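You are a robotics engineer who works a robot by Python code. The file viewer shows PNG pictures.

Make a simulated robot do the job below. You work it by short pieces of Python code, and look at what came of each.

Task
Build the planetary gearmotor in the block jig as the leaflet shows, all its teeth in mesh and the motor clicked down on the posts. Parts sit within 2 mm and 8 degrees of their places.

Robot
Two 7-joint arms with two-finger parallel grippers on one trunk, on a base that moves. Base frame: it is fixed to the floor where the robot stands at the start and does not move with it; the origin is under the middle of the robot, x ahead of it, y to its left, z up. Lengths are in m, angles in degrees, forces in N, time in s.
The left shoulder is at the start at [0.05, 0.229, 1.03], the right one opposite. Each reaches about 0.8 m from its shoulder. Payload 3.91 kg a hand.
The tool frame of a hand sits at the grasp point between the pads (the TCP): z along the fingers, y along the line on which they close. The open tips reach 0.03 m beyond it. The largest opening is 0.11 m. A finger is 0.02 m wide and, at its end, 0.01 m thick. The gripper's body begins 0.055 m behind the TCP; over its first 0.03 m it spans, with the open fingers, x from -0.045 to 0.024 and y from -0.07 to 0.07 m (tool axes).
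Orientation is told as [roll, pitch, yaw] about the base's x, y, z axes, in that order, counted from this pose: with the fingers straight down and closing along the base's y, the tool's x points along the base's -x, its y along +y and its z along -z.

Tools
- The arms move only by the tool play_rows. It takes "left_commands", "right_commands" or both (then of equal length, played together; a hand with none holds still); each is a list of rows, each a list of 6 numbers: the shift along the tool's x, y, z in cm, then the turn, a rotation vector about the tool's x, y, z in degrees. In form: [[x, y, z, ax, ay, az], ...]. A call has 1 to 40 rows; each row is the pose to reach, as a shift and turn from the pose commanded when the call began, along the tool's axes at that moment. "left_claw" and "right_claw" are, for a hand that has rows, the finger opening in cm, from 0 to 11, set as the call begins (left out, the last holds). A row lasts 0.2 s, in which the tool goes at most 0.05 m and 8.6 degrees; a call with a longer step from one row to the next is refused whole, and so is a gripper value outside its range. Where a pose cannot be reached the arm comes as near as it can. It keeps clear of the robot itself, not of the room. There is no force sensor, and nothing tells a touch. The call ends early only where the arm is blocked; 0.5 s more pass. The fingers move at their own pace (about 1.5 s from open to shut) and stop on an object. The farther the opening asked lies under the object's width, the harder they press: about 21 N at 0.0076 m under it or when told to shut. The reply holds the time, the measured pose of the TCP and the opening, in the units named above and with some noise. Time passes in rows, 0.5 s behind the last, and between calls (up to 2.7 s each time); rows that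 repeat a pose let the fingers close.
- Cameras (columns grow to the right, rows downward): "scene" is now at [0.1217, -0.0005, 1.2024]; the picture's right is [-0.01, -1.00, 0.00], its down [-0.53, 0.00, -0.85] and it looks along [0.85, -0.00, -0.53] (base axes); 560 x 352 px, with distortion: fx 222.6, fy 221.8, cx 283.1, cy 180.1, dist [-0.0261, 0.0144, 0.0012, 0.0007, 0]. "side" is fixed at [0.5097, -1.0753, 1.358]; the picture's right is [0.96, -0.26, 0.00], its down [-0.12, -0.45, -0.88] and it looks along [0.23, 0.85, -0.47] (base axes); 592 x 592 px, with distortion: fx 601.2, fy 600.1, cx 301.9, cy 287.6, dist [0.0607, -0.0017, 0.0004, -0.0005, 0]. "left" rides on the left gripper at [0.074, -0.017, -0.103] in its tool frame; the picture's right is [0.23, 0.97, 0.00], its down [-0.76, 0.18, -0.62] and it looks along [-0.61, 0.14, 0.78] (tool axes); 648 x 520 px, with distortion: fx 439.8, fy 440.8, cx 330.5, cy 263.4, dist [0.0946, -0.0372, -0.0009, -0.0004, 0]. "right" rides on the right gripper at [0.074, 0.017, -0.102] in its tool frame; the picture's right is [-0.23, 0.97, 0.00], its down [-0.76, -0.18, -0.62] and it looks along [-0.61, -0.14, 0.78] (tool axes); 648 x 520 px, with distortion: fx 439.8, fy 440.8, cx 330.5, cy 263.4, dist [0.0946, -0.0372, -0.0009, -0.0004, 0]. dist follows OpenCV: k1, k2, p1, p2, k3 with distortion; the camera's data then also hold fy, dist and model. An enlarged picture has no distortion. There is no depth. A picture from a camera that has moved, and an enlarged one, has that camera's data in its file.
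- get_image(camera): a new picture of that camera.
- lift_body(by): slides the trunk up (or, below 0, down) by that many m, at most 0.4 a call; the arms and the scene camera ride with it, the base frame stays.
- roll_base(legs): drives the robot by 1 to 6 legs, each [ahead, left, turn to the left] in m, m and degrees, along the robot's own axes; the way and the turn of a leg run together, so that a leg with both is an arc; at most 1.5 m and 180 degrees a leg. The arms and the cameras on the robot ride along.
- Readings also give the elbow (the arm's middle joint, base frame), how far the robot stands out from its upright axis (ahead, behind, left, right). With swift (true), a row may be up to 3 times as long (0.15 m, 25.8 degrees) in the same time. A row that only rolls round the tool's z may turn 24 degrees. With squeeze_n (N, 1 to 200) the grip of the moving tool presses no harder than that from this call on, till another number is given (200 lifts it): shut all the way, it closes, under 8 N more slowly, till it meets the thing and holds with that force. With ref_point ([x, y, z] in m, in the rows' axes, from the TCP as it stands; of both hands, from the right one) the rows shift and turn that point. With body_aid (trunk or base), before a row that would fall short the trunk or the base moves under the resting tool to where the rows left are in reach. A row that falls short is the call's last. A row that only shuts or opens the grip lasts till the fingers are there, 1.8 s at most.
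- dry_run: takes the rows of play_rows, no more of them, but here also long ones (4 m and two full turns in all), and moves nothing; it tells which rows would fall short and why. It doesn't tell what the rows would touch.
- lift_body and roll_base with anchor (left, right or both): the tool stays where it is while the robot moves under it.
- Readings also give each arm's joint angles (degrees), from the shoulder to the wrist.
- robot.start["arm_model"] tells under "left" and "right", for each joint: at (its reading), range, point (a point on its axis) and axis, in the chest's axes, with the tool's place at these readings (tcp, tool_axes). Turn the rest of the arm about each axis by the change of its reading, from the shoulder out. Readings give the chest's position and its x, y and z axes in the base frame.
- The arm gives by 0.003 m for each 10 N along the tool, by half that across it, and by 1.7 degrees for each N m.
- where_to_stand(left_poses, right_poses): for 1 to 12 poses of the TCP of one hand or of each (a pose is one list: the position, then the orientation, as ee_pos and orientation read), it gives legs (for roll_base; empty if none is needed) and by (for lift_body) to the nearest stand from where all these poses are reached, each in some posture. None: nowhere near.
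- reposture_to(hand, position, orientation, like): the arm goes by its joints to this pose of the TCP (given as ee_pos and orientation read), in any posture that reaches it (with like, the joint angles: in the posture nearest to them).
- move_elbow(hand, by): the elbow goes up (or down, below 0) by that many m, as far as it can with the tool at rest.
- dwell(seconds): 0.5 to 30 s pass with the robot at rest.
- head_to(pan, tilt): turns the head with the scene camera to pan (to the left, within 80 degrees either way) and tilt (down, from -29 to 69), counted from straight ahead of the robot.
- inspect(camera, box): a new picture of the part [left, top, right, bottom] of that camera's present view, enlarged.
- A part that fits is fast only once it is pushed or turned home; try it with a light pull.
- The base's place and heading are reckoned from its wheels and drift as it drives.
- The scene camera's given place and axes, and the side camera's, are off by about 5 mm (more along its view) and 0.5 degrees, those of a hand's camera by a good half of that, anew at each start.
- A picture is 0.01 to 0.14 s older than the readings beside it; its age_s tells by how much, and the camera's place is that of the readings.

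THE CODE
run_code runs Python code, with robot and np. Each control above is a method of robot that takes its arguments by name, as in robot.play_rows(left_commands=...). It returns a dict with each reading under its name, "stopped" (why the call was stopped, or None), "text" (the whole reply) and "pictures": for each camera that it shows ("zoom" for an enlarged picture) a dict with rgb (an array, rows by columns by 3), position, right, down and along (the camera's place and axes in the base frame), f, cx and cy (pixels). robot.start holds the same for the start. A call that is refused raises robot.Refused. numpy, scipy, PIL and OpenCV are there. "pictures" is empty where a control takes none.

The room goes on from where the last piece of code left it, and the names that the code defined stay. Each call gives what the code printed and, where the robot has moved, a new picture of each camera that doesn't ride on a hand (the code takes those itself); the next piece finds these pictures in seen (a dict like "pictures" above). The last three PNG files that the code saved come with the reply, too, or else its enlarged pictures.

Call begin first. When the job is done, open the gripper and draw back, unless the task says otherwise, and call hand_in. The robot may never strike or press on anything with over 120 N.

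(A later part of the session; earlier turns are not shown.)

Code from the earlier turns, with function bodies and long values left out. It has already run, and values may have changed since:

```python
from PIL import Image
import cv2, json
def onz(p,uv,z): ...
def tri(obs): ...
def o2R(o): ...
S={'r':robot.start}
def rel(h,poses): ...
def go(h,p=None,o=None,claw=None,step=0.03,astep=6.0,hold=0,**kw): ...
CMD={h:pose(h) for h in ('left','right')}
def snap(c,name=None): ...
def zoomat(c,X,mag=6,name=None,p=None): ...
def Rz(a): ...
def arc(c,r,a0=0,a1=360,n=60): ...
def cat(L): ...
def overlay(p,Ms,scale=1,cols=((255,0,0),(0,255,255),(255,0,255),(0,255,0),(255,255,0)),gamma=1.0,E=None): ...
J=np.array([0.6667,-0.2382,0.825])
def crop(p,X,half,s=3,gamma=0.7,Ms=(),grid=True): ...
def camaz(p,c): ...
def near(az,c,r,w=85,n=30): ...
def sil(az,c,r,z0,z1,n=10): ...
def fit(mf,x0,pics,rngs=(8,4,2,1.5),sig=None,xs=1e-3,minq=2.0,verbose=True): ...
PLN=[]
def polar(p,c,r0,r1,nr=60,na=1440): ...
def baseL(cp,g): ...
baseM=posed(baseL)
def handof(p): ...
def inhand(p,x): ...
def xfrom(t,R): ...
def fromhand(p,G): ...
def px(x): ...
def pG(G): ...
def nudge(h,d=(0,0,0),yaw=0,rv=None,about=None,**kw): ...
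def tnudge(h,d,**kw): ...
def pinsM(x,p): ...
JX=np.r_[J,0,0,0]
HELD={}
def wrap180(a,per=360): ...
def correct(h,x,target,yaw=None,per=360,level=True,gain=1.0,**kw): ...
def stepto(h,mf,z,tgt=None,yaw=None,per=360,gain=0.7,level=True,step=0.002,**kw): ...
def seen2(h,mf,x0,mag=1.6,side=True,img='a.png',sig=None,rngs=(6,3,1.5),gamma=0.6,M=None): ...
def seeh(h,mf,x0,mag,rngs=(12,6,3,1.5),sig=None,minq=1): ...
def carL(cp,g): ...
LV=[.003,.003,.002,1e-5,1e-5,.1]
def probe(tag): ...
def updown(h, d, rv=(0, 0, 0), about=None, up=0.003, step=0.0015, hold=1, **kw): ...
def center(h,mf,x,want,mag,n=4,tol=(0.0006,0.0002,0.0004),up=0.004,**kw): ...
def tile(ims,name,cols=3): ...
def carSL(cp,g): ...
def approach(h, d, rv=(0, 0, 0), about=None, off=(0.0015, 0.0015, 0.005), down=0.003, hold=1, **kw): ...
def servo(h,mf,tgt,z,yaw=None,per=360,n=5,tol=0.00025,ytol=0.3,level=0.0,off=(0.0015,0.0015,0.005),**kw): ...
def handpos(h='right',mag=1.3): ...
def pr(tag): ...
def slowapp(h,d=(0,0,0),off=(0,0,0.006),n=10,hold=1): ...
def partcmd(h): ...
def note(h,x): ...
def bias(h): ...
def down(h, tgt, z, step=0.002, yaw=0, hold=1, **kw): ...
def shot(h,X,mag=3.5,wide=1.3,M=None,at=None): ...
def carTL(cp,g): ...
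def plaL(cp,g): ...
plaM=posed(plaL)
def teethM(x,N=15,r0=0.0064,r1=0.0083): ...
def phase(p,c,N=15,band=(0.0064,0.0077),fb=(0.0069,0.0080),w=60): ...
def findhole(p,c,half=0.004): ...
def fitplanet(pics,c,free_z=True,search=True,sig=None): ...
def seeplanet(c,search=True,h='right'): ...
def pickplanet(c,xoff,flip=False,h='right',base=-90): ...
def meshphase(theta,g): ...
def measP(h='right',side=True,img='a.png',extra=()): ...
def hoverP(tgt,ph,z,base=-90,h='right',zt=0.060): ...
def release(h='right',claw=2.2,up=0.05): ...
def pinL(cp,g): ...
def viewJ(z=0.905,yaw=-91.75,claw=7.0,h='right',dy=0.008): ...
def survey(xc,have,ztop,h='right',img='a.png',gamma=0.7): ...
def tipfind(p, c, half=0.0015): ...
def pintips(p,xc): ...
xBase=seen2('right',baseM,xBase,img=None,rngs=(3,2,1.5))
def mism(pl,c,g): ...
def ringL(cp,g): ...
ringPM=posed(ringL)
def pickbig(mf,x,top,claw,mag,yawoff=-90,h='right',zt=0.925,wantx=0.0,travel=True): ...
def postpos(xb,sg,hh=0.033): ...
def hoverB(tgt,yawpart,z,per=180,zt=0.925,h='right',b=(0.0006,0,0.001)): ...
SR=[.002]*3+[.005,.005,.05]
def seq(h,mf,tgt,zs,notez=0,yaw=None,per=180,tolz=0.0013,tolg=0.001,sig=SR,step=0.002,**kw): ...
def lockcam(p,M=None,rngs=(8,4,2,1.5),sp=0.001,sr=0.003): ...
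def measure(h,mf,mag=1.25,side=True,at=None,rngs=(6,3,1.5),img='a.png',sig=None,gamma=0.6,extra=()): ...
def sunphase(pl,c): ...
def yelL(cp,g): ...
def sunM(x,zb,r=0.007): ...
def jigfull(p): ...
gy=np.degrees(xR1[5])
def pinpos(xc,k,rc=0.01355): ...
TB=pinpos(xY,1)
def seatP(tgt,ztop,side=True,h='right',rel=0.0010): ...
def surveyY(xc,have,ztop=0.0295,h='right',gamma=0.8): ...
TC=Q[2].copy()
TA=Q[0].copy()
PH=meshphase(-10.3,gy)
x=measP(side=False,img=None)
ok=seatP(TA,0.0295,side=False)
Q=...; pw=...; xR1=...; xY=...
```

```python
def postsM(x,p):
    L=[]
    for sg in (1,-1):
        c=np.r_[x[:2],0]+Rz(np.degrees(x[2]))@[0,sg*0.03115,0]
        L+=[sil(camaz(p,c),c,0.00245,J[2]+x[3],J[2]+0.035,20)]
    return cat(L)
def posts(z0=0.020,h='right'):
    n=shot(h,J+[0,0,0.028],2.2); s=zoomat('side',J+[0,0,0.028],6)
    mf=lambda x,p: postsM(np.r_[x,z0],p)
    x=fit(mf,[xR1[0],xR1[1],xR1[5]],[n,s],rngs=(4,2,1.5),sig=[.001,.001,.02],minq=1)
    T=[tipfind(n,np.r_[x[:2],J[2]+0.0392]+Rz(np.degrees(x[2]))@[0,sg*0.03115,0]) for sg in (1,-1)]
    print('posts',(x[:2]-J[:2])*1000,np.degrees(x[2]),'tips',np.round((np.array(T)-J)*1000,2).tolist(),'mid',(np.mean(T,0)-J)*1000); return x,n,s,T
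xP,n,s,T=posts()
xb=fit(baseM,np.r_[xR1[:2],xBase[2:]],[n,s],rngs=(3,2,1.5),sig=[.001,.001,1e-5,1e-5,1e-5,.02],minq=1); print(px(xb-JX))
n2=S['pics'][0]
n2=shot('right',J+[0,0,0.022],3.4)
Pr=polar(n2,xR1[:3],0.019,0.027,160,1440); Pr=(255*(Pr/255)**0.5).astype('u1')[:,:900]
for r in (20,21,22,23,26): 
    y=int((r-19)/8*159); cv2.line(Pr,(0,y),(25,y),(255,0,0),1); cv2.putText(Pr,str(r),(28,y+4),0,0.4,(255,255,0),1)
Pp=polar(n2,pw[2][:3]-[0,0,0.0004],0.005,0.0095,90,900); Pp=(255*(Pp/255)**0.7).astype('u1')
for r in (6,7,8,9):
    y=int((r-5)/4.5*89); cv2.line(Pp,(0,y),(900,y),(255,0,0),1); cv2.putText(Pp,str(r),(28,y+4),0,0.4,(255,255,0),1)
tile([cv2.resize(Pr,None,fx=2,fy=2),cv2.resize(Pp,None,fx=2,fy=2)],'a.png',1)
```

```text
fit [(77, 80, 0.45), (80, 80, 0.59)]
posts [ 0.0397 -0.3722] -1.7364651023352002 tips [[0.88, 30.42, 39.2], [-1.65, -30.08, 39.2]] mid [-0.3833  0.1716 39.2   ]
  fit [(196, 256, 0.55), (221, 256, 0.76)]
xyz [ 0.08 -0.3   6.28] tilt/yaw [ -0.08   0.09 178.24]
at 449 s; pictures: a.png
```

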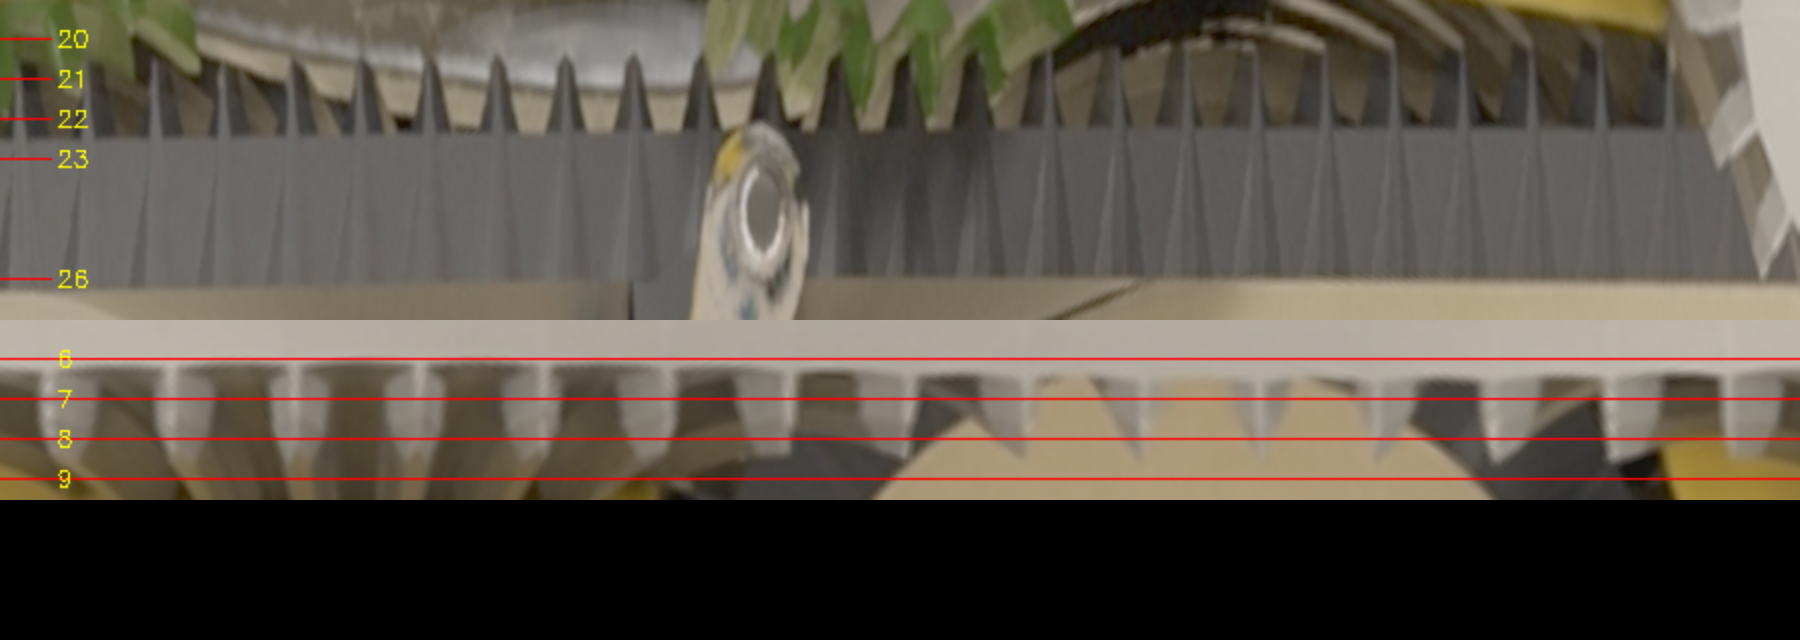

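```python
CB=J+np.array([0.00005,-0.00035,0]); gB=-1.75
xb_=pw[1]; R=o2R([0,0,-77]); want=np.array([-0.0018,0,0.040])
p=xb_[:3]-R@want-np.array([0.0005,0,0.001])
go('right',[p[0],p[1],0.915],R,claw=2.3,hold=2,quiet=True); go('right',p,step=0.004,hold=1)
x=seeplanet(xb_[:3]); 
want[2]=0.032; e=S['G'][0]-want; tnudge('right',e,step=0.002,hold=1,quiet=True); x=seeplanet(xb_[:3])
z=S['z']; n=shot('right',xb_[:3],2.8); s=zoomat('side',xb_[:3],6)
tile([overlay(n,[plaM(pw[k],n) for k in range(3)],1.4,gamma=0.8),crop(s,xb_[:3],0.04,3,0.7)],'a.png')
```

```text
right t=451.6 [ 0.6635 -0.2233  0.8949] [-0.2, -0.2, -76.7] w 0.0228 err mm [1.1 1.7 1.3]
   xyz [ 662.74 -226.25  854.44] tilt/yaw [ 0. -0. 11.] ph [ 11. -12.   4.] in hand [-1.91 -0.55 39.29] rot [ 0.19  0.24 87.64]
   xyz [ 663.14 -225.96  854.2 ] tilt/yaw [ 0.   -0.   11.25] ph [ 11.2 -10.3   3.9] in hand [-1.06  0.16 32.  ] rot [ 0.1   0.28 87.88]
at 453 s; pictures: scene, side, a.png
```

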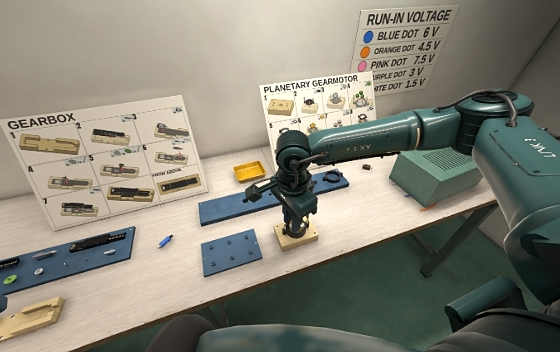

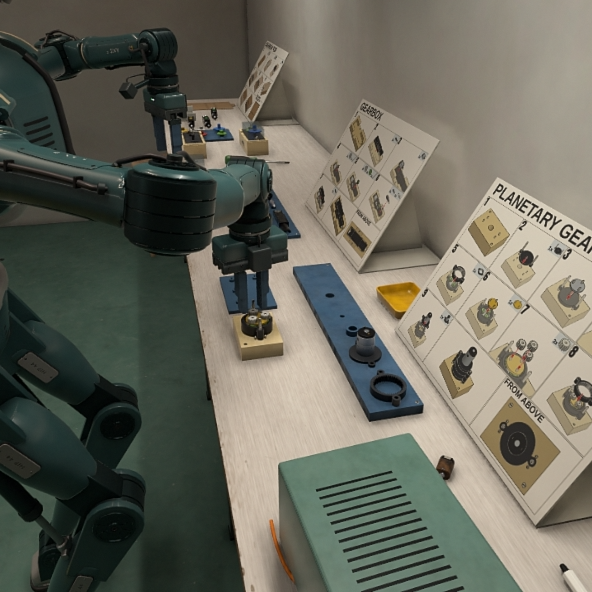

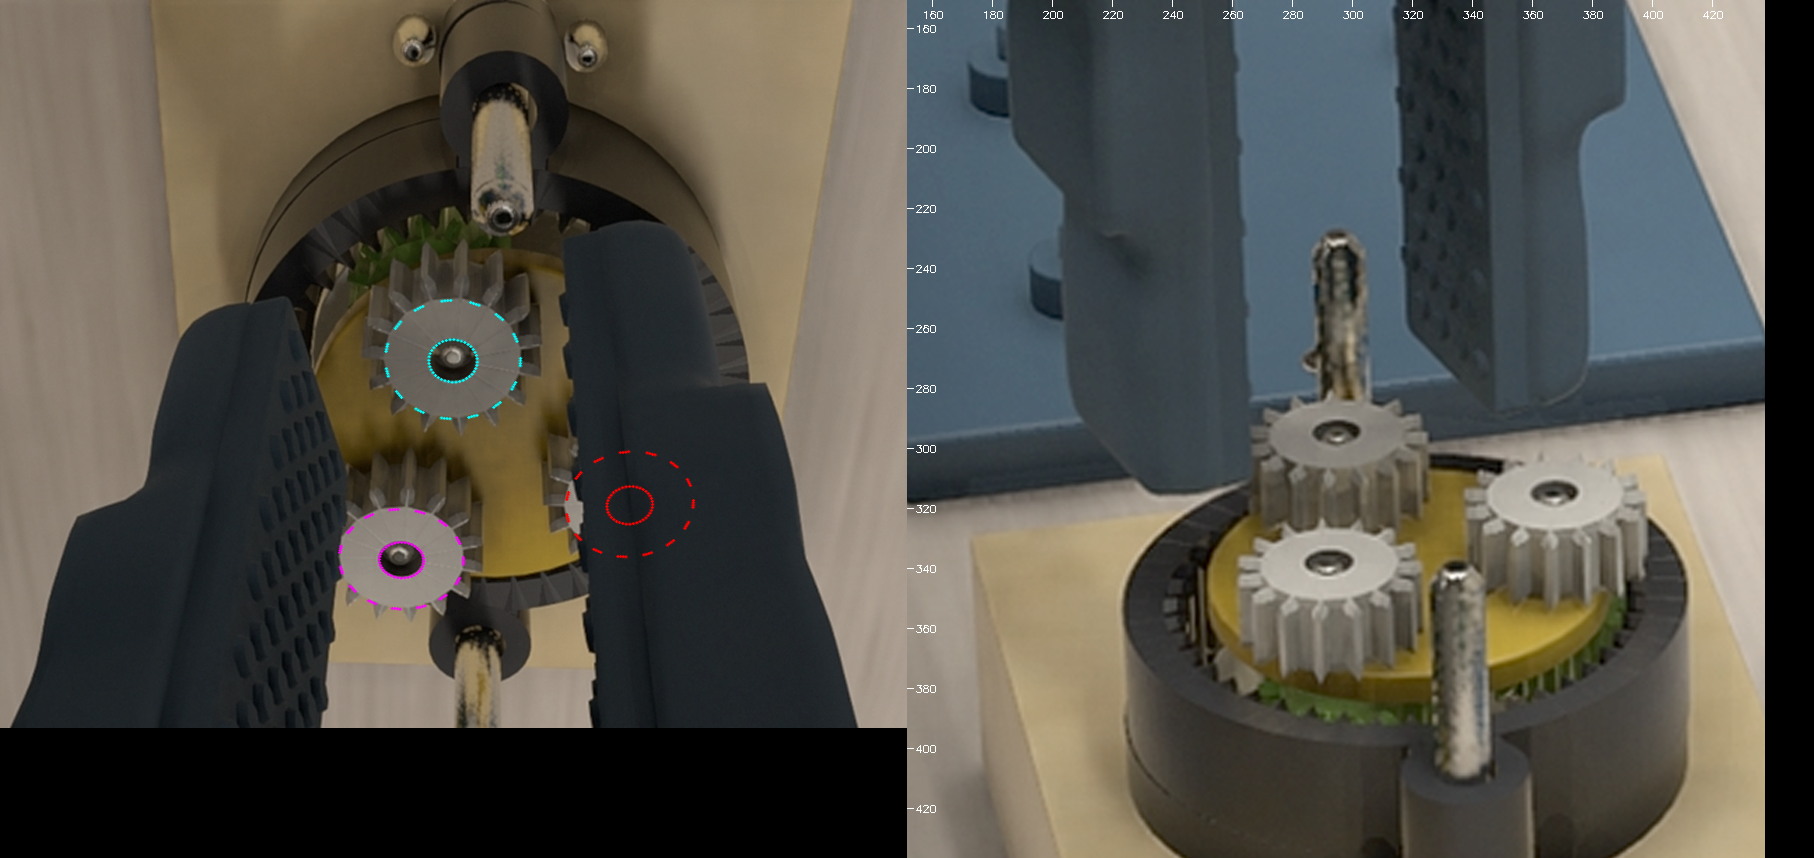

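```python
def track(img=None):
    n=shot('right',pw[1][:3],3.0); s=zoomat('side',J+[0,0,0.0295],6); out={}
    for k in range(3):
        x0=pw[k].copy(); x0[3:5]=0
        if k==1:
            c=findhole(n,x0[:3],0.002); x0[:2]=c[:2]; x=fit(plaM,x0,[n,s],rngs=(4,2,1.5),sig=[.001,.001,.0005,1e-6,1e-6,1e-6],minq=1,verbose=False); x[5]=np.radians(phase(n,x[:3])[0])
        else:
            x0[2]=J[2]+0.02958; c=findhole(s,x0[:3],0.002); x0[:2]=c[:2]; x=fit(plaM,x0,[s],rngs=(3,2,1.5),sig=[.001,.001,1e-7,1e-6,1e-6,1e-6],minq=1,verbose=False); x[2]=x0[2]
        out[k]=x
    Q=np.array([out[k][:3] for k in range(3)]); c=Q.mean(0); a=np.mean([wrap180(np.degrees(np.arctan2(*(Q[k]-c)[[1,0]]))-120*k) for k in range(3)])
    pb=fit(lambda x,p:postsM(np.r_[x,0.020],p),xP,[s,S['wide']],rngs=(3,2,1.5),sig=[.001,.001,.02],minq=1,verbose=False)
    print(' planets',np.round((Q-J)*1000,2).tolist(),'centre',np.round((c-J)[:2]*1000,2),'yaw %.1f'%a,'B phase %.1f'%np.degrees(out[1][5]),'| posts',np.round((pb[:2]-J[:2])*1000,2),'radii',np.round(np.linalg.norm(Q[:,:2]-pb[:2],axis=1)*1000,2))
    if img: tile([overlay(n,[plaM(out[k],n) for k in range(3)],1.4,gamma=0.8),crop(s,J+[0,0,0.0295],0.04,3,0.7,[plaM(out[k],s) for k in range(3)])],img)
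    pw.update(out); return out,c,a
want[2]=0.0252; e=S['G'][0]-want; tnudge('right',e*[0.6,0.6,1],step=0.002,hold=1,quiet=True); x=seeplanet(xb_[:3])
go('right',claw=0,hold=6,squeeze_n=6); x=seeplanet(xb_[:3]); out,c,a=track('a.png')
```

```text
xyz [ 663.26 -226.65  854.83] tilt/yaw [-0. -0. 11.] ph [ 11.  -10.3   3.9] in hand [-1.2   0.05 25.57] rot [ 0.08  0.23 87.65]
right t=456.0 [ 0.663  -0.2243  0.8806] [-0.1, -0.2, -77.0] w 0.0163 err mm [1.1 0.4 1.1]
   xyz [ 663.5  -226.16  854.77] tilt/yaw [-0.  0. 11.] ph [ 11.  -10.8   3.9] in hand [-1.18  0.14 25.43] rot [ 0.09  0.23 87.87]
 planets [[13.47, -5.0, 29.58], [-3.32, 11.66, 29.43], [-8.98, -11.69, 29.58]] centre [ 0.39 -1.68] yaw -13.9 B phase 11.2 | posts [-0.03 -0.36] radii [14.28 12.46 14.43]
at 456 s; pictures: scene, side, a.png
```

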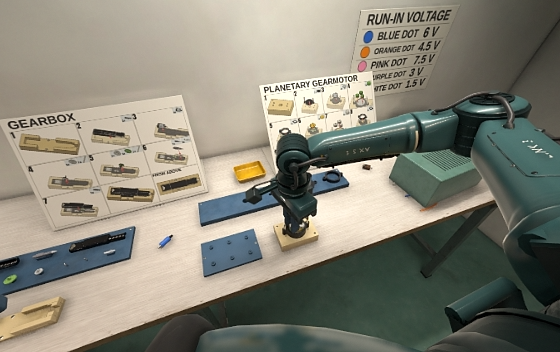

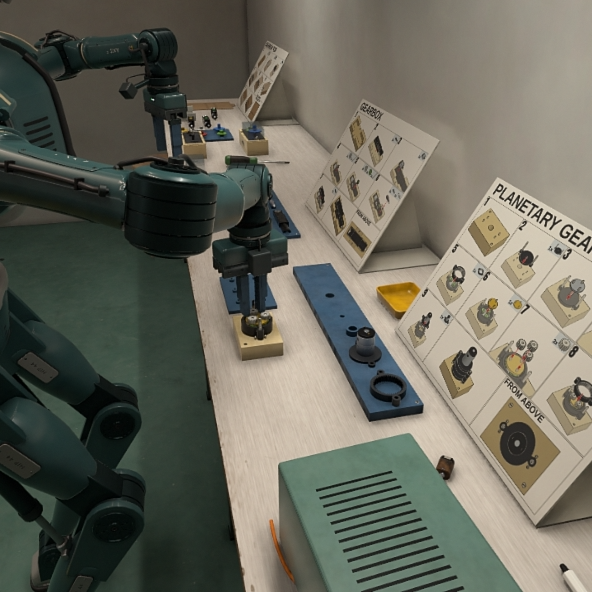

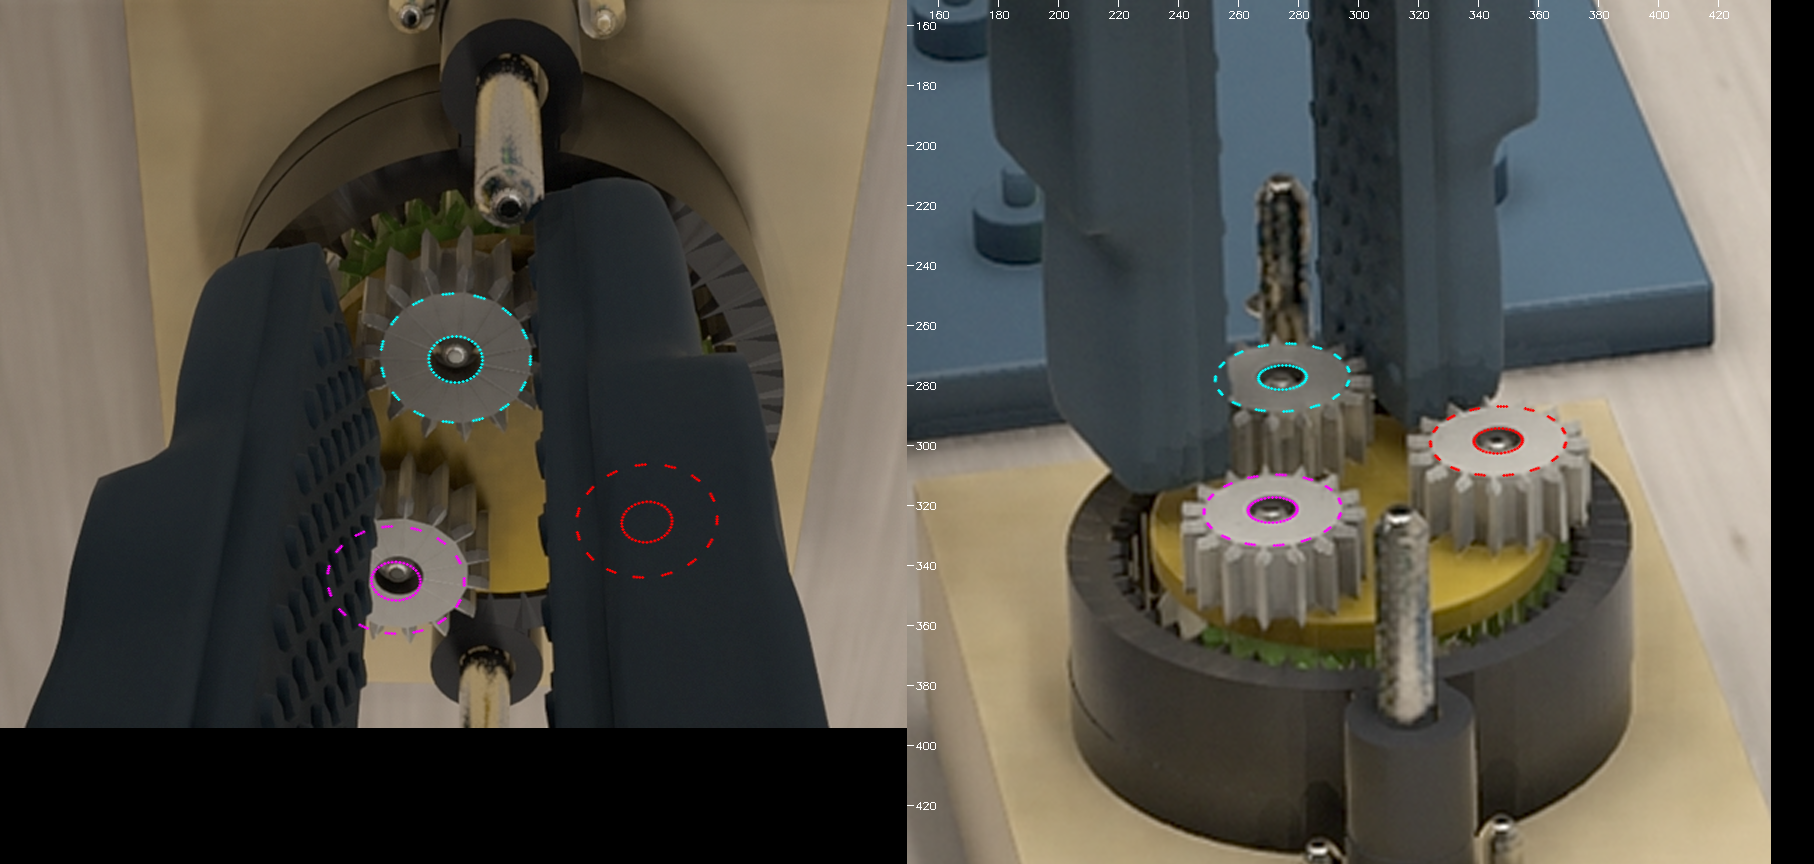

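```python
def fitxy(x0,pics,rngs=(3,2,1.5)):
    q=fit(lambda v,p:plaM(np.r_[v,x0[2:]],p),x0[:2],pics,rngs=rngs,sig=[.001,.001],minq=1,verbose=False); return np.r_[q,x0[2:]]
def track(img=None):
    n=shot('right',pw[1][:3],3.0); s=zoomat('side',J+[0,0,0.0295],6); out={}
    for k in range(3):
        x0=pw[k].copy(); x0[3:5]=0
        if k==1:
            x0[:3]=fromhand(n,GB)[:3]; x=fit(plaM,x0,[n,s],rngs=(4,2,1.5),sig=[.001,.001,.0005,1e-6,1e-6,1e-6],minq=1,verbose=False); x[5]=np.radians(phase(n,x[:3])[0])
        else:
            x0[2]=J[2]+0.02958; c=findhole(s,x0[:3],0.002); x0[:2]=c[:2]; x=fitxy(x0,[s])
        out[k]=x
    Q=np.array([out[k][:3] for k in range(3)]); c=Q.mean(0); a=np.mean([wrap180(np.degrees(np.arctan2(*(Q[k]-c)[[1,0]]))-120*k) for k in range(3)])
    pb=fit(lambda x,p:postsM(np.r_[x,0.020],p),xP,[s,S['wide']],rngs=(3,2,1.5),sig=[.001,.001,.02],minq=1,verbose=False)
    print(' planets',np.round((Q-J)*1000,2).tolist(),'centre',np.round((c-J)[:2]*1000,2),'yaw %.1f'%a,'B phase %.1f'%np.degrees(out[1][5]),'| posts',np.round((pb[:2]-J[:2])*1000,2),'radii',np.round(np.linalg.norm(Q[:,:2]-pb[:2],axis=1)*1000,2))
    if img: tile([overlay(n,[plaM(out[k],n) for k in range(3)],1.4,gamma=0.8),crop(s,J+[0,0,0.0295],0.04,3,0.7,[plaM(out[k],s) for k in range(3)])],img)
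    pw.update(out); return out,c,a
GB=S['G']; out,c,a=track()
nudge('right',[-0.0006,0.0007,0.0010],yaw=2.5,about=CMD['right'][0]+CMD['right'][1]@GB[0],step=0.0005,hold=1,quiet=True); out,c,a=track('a.png')
```

```text
planets [[13.47, -5.0, 29.58], [-3.31, 11.66, 29.43], [-8.98, -11.69, 29.58]] centre [ 0.39 -1.68] yaw -13.9 B phase 11.0 | posts [-0.03 -0.34] radii [14.29 12.44 14.45]
 planets [[13.19, -4.18, 29.58], [-4.23, 12.1, 29.43], [-9.05, -11.45, 29.58]] centre [-0.03 -1.18] yaw -12.2 B phase -10.5 | posts [-0.03 -0.17] radii [13.82 12.96 14.44]
at 457 s; pictures: scene, side, a.png
```

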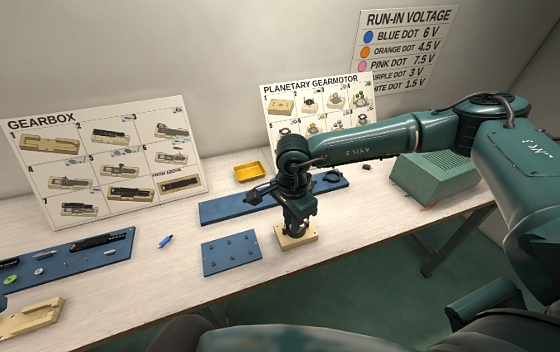

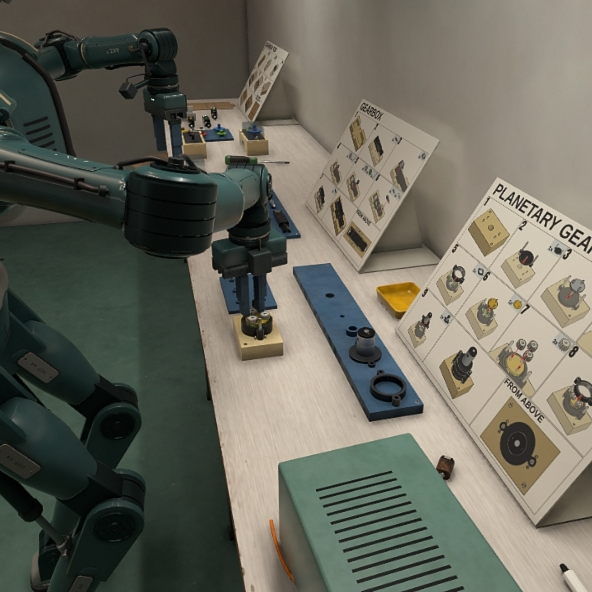

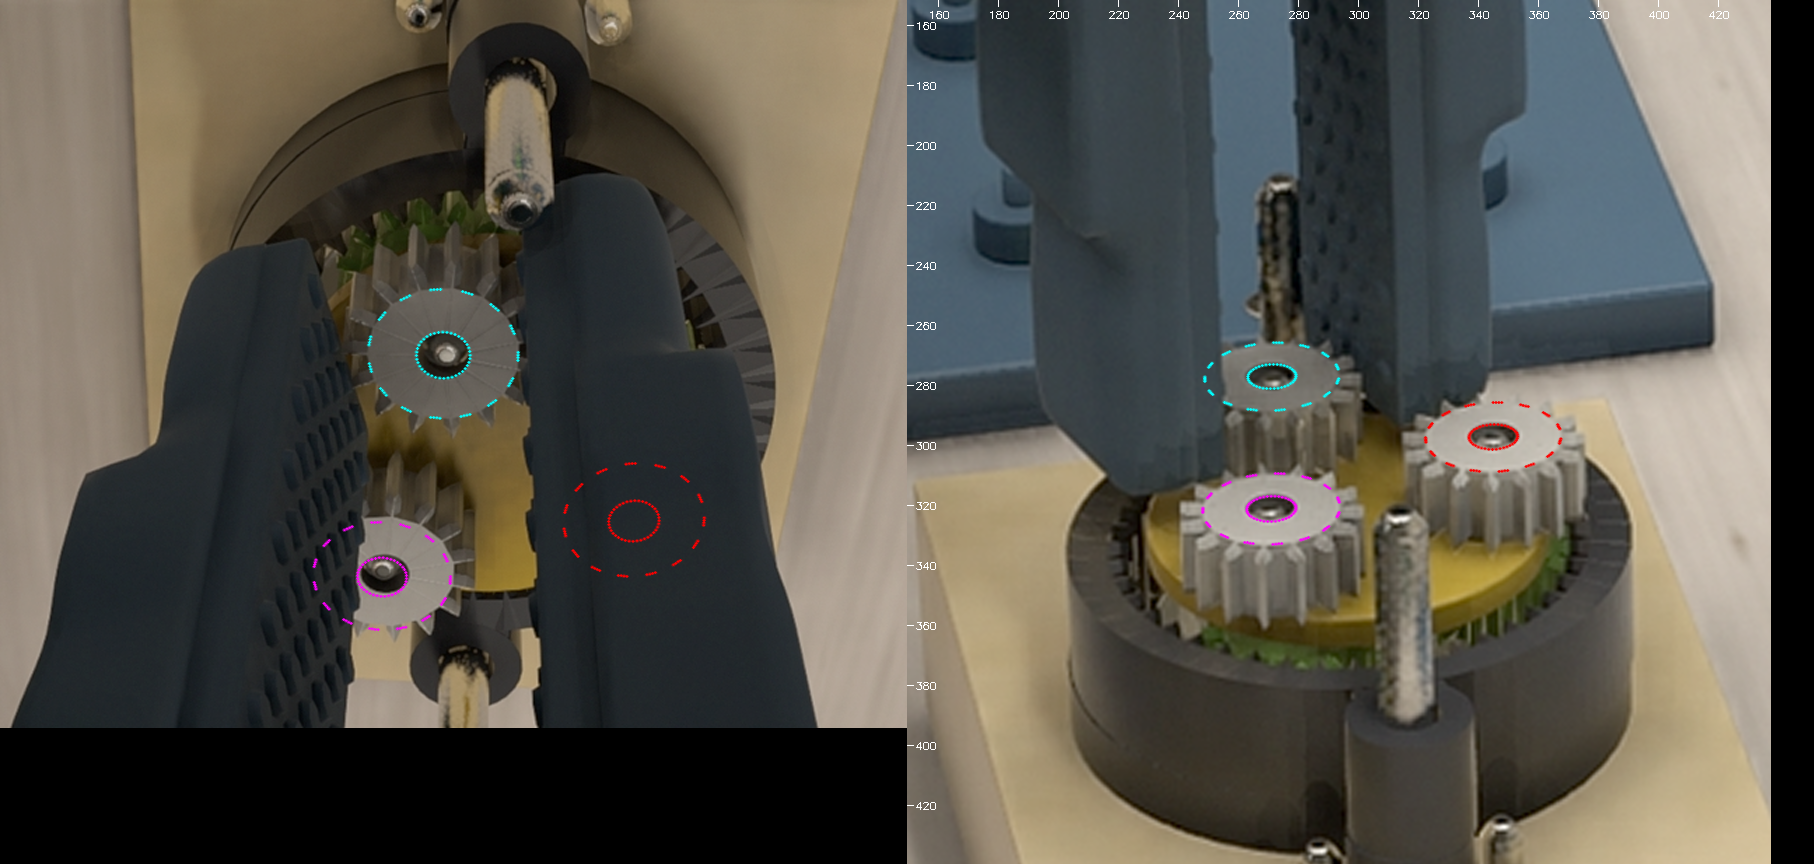

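```python
nudge('right',[-0.0001,0.0007,0.0005],step=0.0004,hold=1,quiet=True); out,c,a=track('a.png')
```

```text
planets [[13.14, -3.56, 29.58], [-3.8, 13.04, 30.42], [-9.22, -10.42, 29.58]] centre [ 0.04 -0.32] yaw -13.5 B phase -10.5 | posts [-0.02 -0.26] radii [13.57 13.82 13.71]
at 458 s; pictures: scene, side, a.png
```

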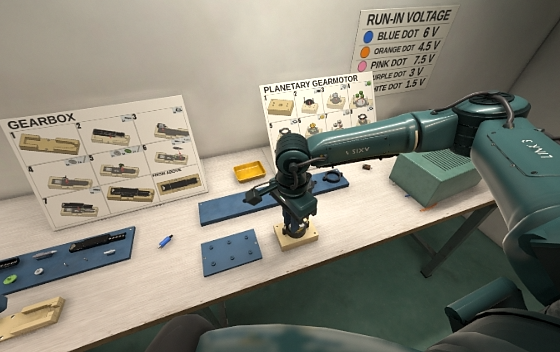

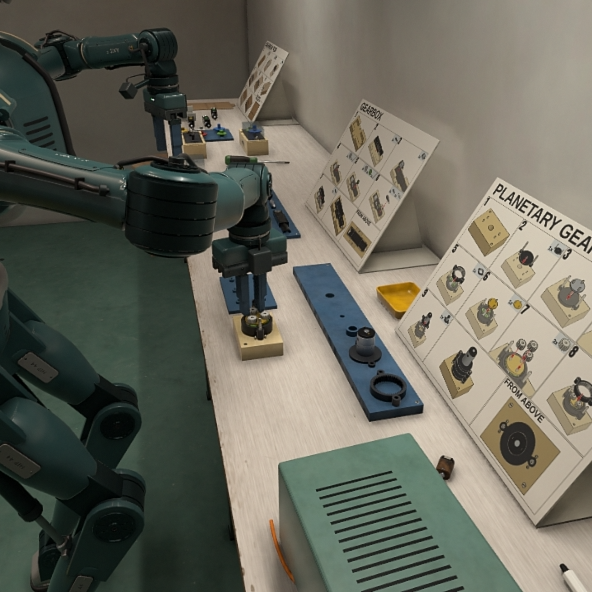

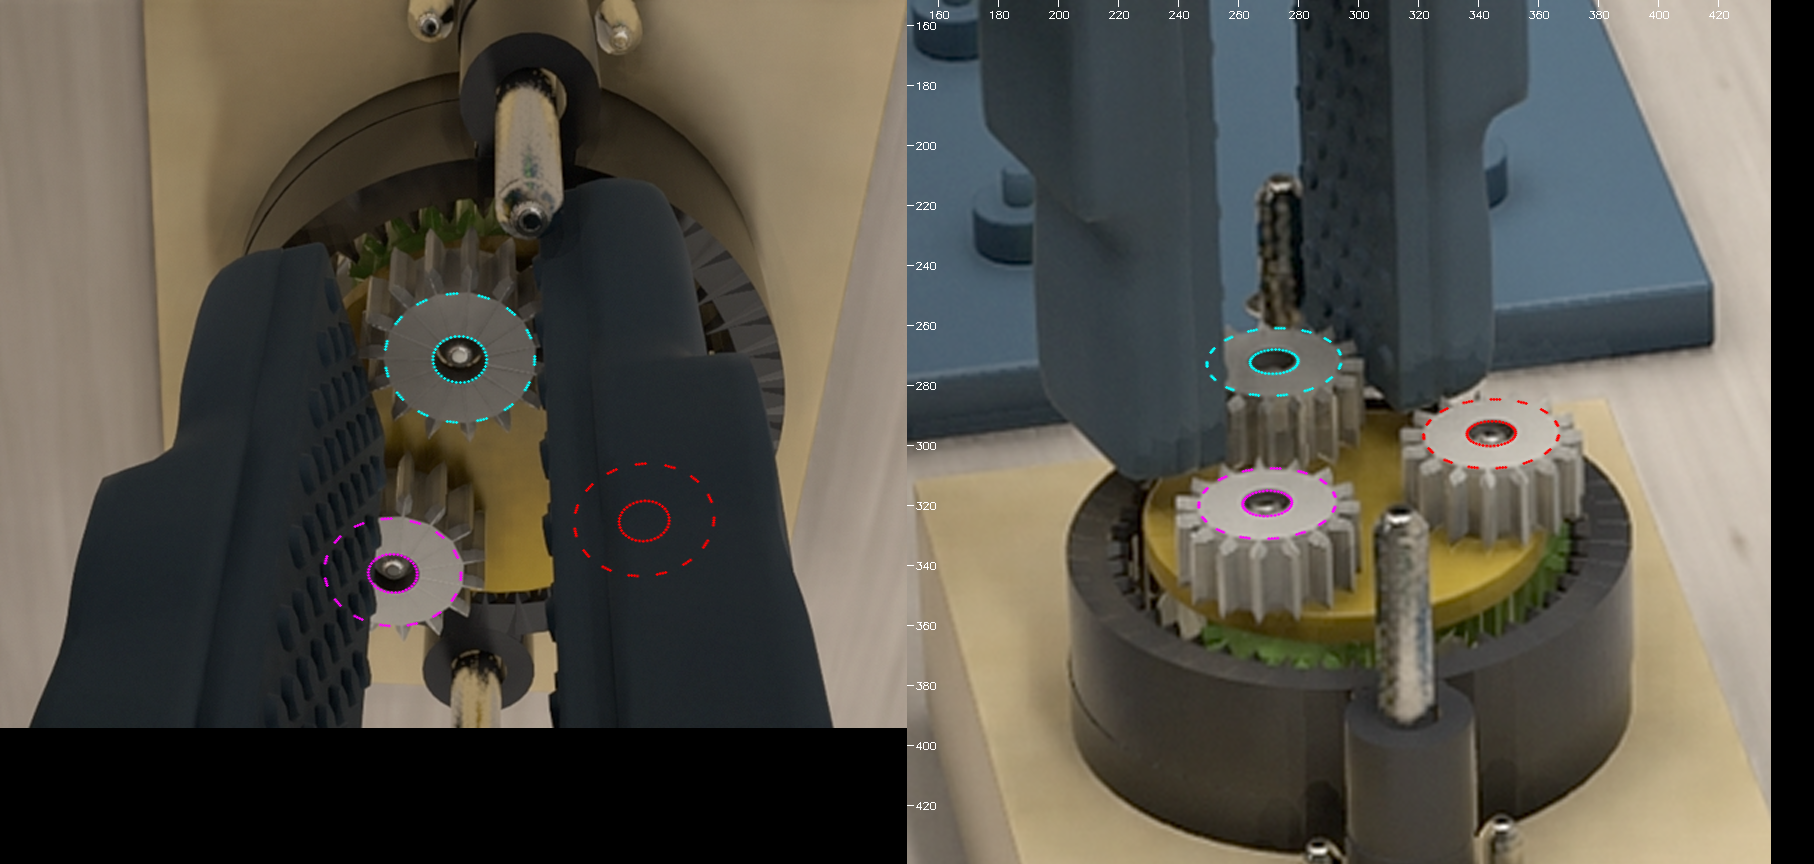

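```python
release(claw=2.1); viewJ(z=0.922); xY[:2]=J[:2]+[0.0002,-0.0002]
xY,pw,Q=surveyY(xY,[0,1,2]); xP,n,s,T=posts()
cP=np.r_[xP[:2],0]; print('radii from posts centre',np.linalg.norm(Q[:,:2]-xP[:2],axis=1)*1000,'mismatch',mism(pw,cP,np.degrees(xP[2])))
```

```text
planet 0 xyz [13.33 -3.43 29.57] tilt/yaw [-0.33 -0.06 -9.5 ] [-9.5 -8.8  3.8]
 planet 1 xyz [-4.04 12.71 29.55] tilt/yaw [ -0.14  -0.03 -10.75] [-10.8  -9.8   3.9]
 planet 2 xyz [ -9.11 -10.44  29.6 ] tilt/yaw [ -0.1   -0.03 -12.  ] [-12.  -10.5   3.5]
 pins [[13.33, -3.43], [-4.04, 12.71], [-9.11, -10.44]] radii [13.6115 13.7212 13.6034] carrier xyz [ 0.06 -0.38 21.35] tilt/yaw [  0.     0.   -12.63]
  fit [(78, 80, 0.38), (78, 80, 0.57)]
posts [ 0.0248 -0.3501] -1.769578709992229 tips [[0.85, 30.4, 39.2], [-1.72, -30.06, 39.2]] mid [-0.4384  0.1735 39.2   ]
radii from posts centre [13.652  13.6783 13.6062] mismatch [np.float64(-4.0), np.float64(-4.7), np.float64(-4.9)]
at 463 s; pictures: scene, side, a.png
```

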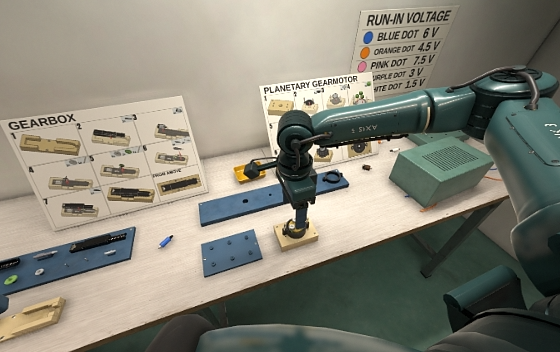

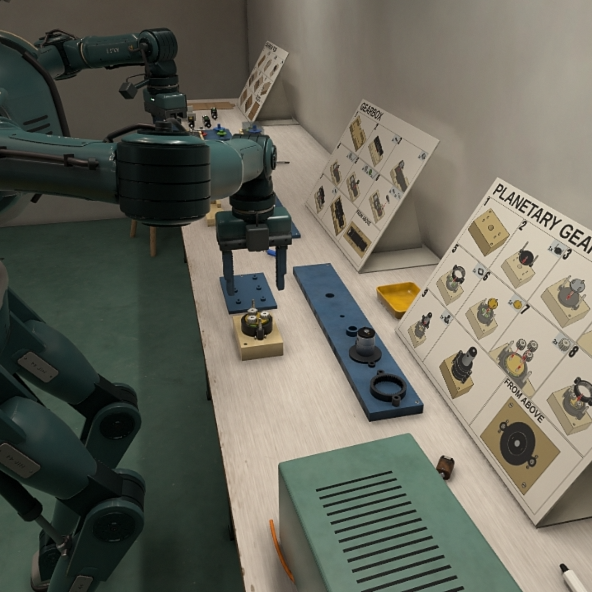

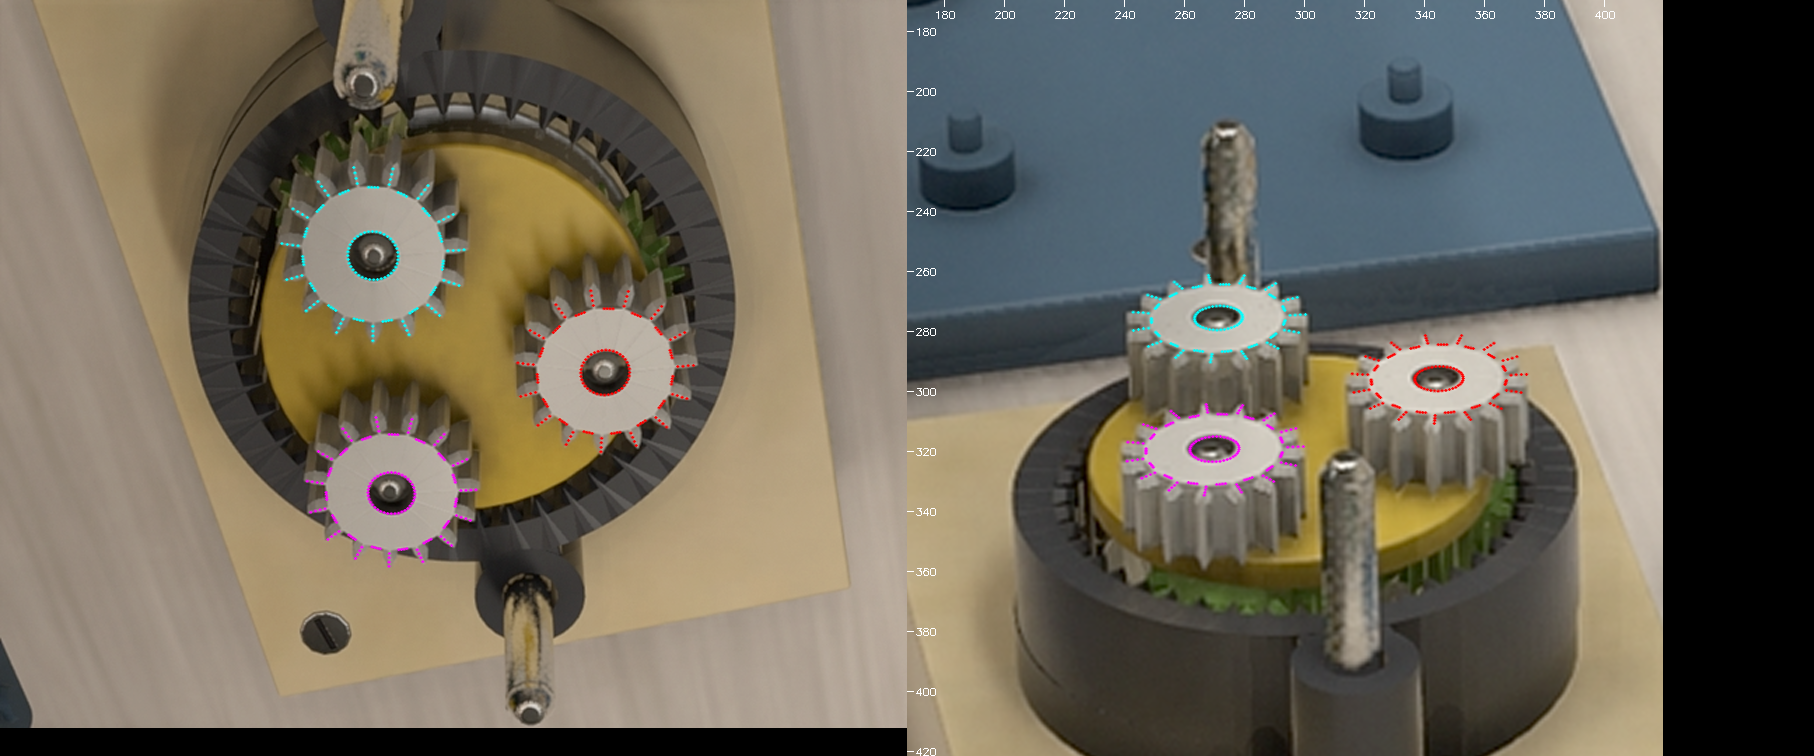

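```python
sd=snap('side'); sc0=dict(robot.start['pictures']['scene']); sc0['position']=sc0['position']+np.array([0.008,0.009,-0.011])
bl=onz(sd,(397,333),0.80); br=onz(sd,(537,526),0.80); tl=tri([(sd,(499,178)),(sc0,(356,80))]); print(bl,br,tl)
for z in (0.82,0.86,0.90,0.95,1.0): print(z,bl[0]+(tl[0][0]-bl[0])*(z-0.8)/(tl[0][2]-0.8)+(br[0]-bl[0])*(-0.437-bl[1])/(br[1]-bl[1]))
print(robot.dry_run(right_commands=rel('right',[(np.array([0.819,-0.437,0.93]),o2R([0,0,-91.75])),(np.array([0.819,-0.437,0.847]),o2R([0,0,-91.75]))]))['text'][:300])
```

```text
[ 0.9056 -0.2756  0.8   ] [ 0.8943 -0.6888  0.8   ] (array([ 1.054 , -0.2767,  1.0648]), [0.0005474517749115385, 0.0005474517749115362])
0.82 0.9123897988634546
0.86 0.9348158947993469
0.9 0.9572419907352392
0.95 0.9852746106551045
1.0 1.01330723057497
every row is in reach
at 463 s; pictures: scene, side
```

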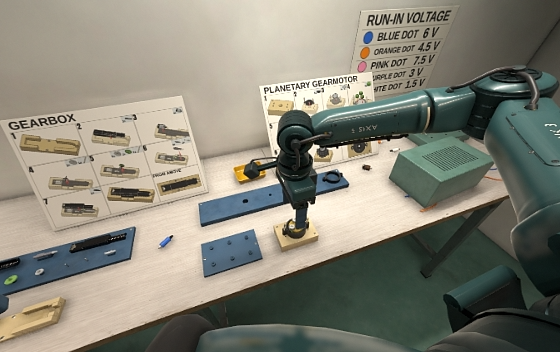

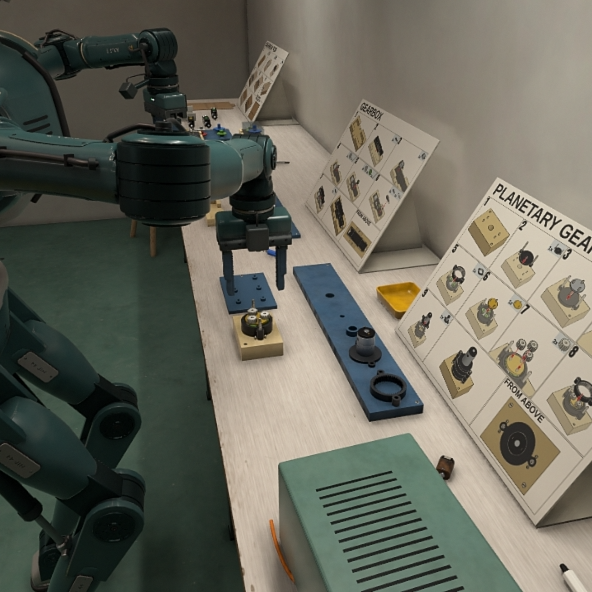

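```python
xR=np.r_[0.8189,-0.4369,0.8264,0,0,np.radians(-1.75)]
xR=pickbig(ringPM,xR,0.021,6.6,1.7,zt=0.93)
go('right',claw=0,hold=5,squeeze_n=15); xR=seeh('right',ringPM,xR,1.7,sig=LV); HELD['right']=S['G']
z=zoomat('right',xR[:3],2.6); Image.fromarray(overlay(z,[teethM(np.r_[xR[:5],xR[5]+np.radians(4.286)],42,0.0206,0.0222)],1.6,gamma=0.5)).save('b.png')
nudge('right',[0,0,0.012],step=0.003,quiet=True); go('right',[CMD['right'][0][0],CMD['right'][0][1],0.93],quiet=True)
CB=np.r_[xP[:2],J[2]]; gB=np.degrees(xP[2])
hoverB(CB,gB,0.061,zt=0.93)
x=measure('right',ringPM,sig=SR,gamma=0.5); HELD['right']=(S['G'][0],HELD['right'][1]); note('right',x)
```

```text
xyz [ 817.74 -436.03  827.54] tilt/yaw [ 0.    0.   -1.75] in hand [-0.52 -2.04 40.81] rot [ 0.2   0.26 89.78]
[84.6, 44.5, -101.6, 59.1, -85.5, 75.1, -73.6]
   xyz [ 817.62 -436.65  828.51] tilt/yaw [ 0.    0.   -1.82] in hand [ 1.03  1.14 33.63] rot [ 0.19  0.27 89.84]
   xyz [ 818.29 -436.68  827.62] tilt/yaw [ 0.    0.   -1.72] in hand [-0.25  0.01 19.95] rot [ 0.21  0.23 89.82]
   xyz [ 817.73 -437.1   827.43] tilt/yaw [ 0.    0.   -1.79] in hand [-1.21 -0.31 21.01] rot [ 0.15  0.19 89.84]
right t=472.2 [ 0.8184 -0.4349  0.849 ] [-0.3, -0.2, -91.7] w 0.051 err mm [0.8 2.  0.4]
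   xyz [ 818.23 -437.05  827.48] tilt/yaw [ 0.    0.   -1.75] in hand [-1.29  0.17 21.  ] rot [ 0.25  0.24 89.82]
  fit [(231, 232, 0.21), (229, 232, 0.22)]
  jig q (115, 0.16, 0.02) rel xyz [-0.66  0.38 59.58] tilt/yaw [-0.16 -0.15 -1.75] | in hand [-1.4   0.04 21.3 ] rot [ 0.27  0.15 89.8 ]
at 479 s; pictures: scene, side, b.png, a.png
```

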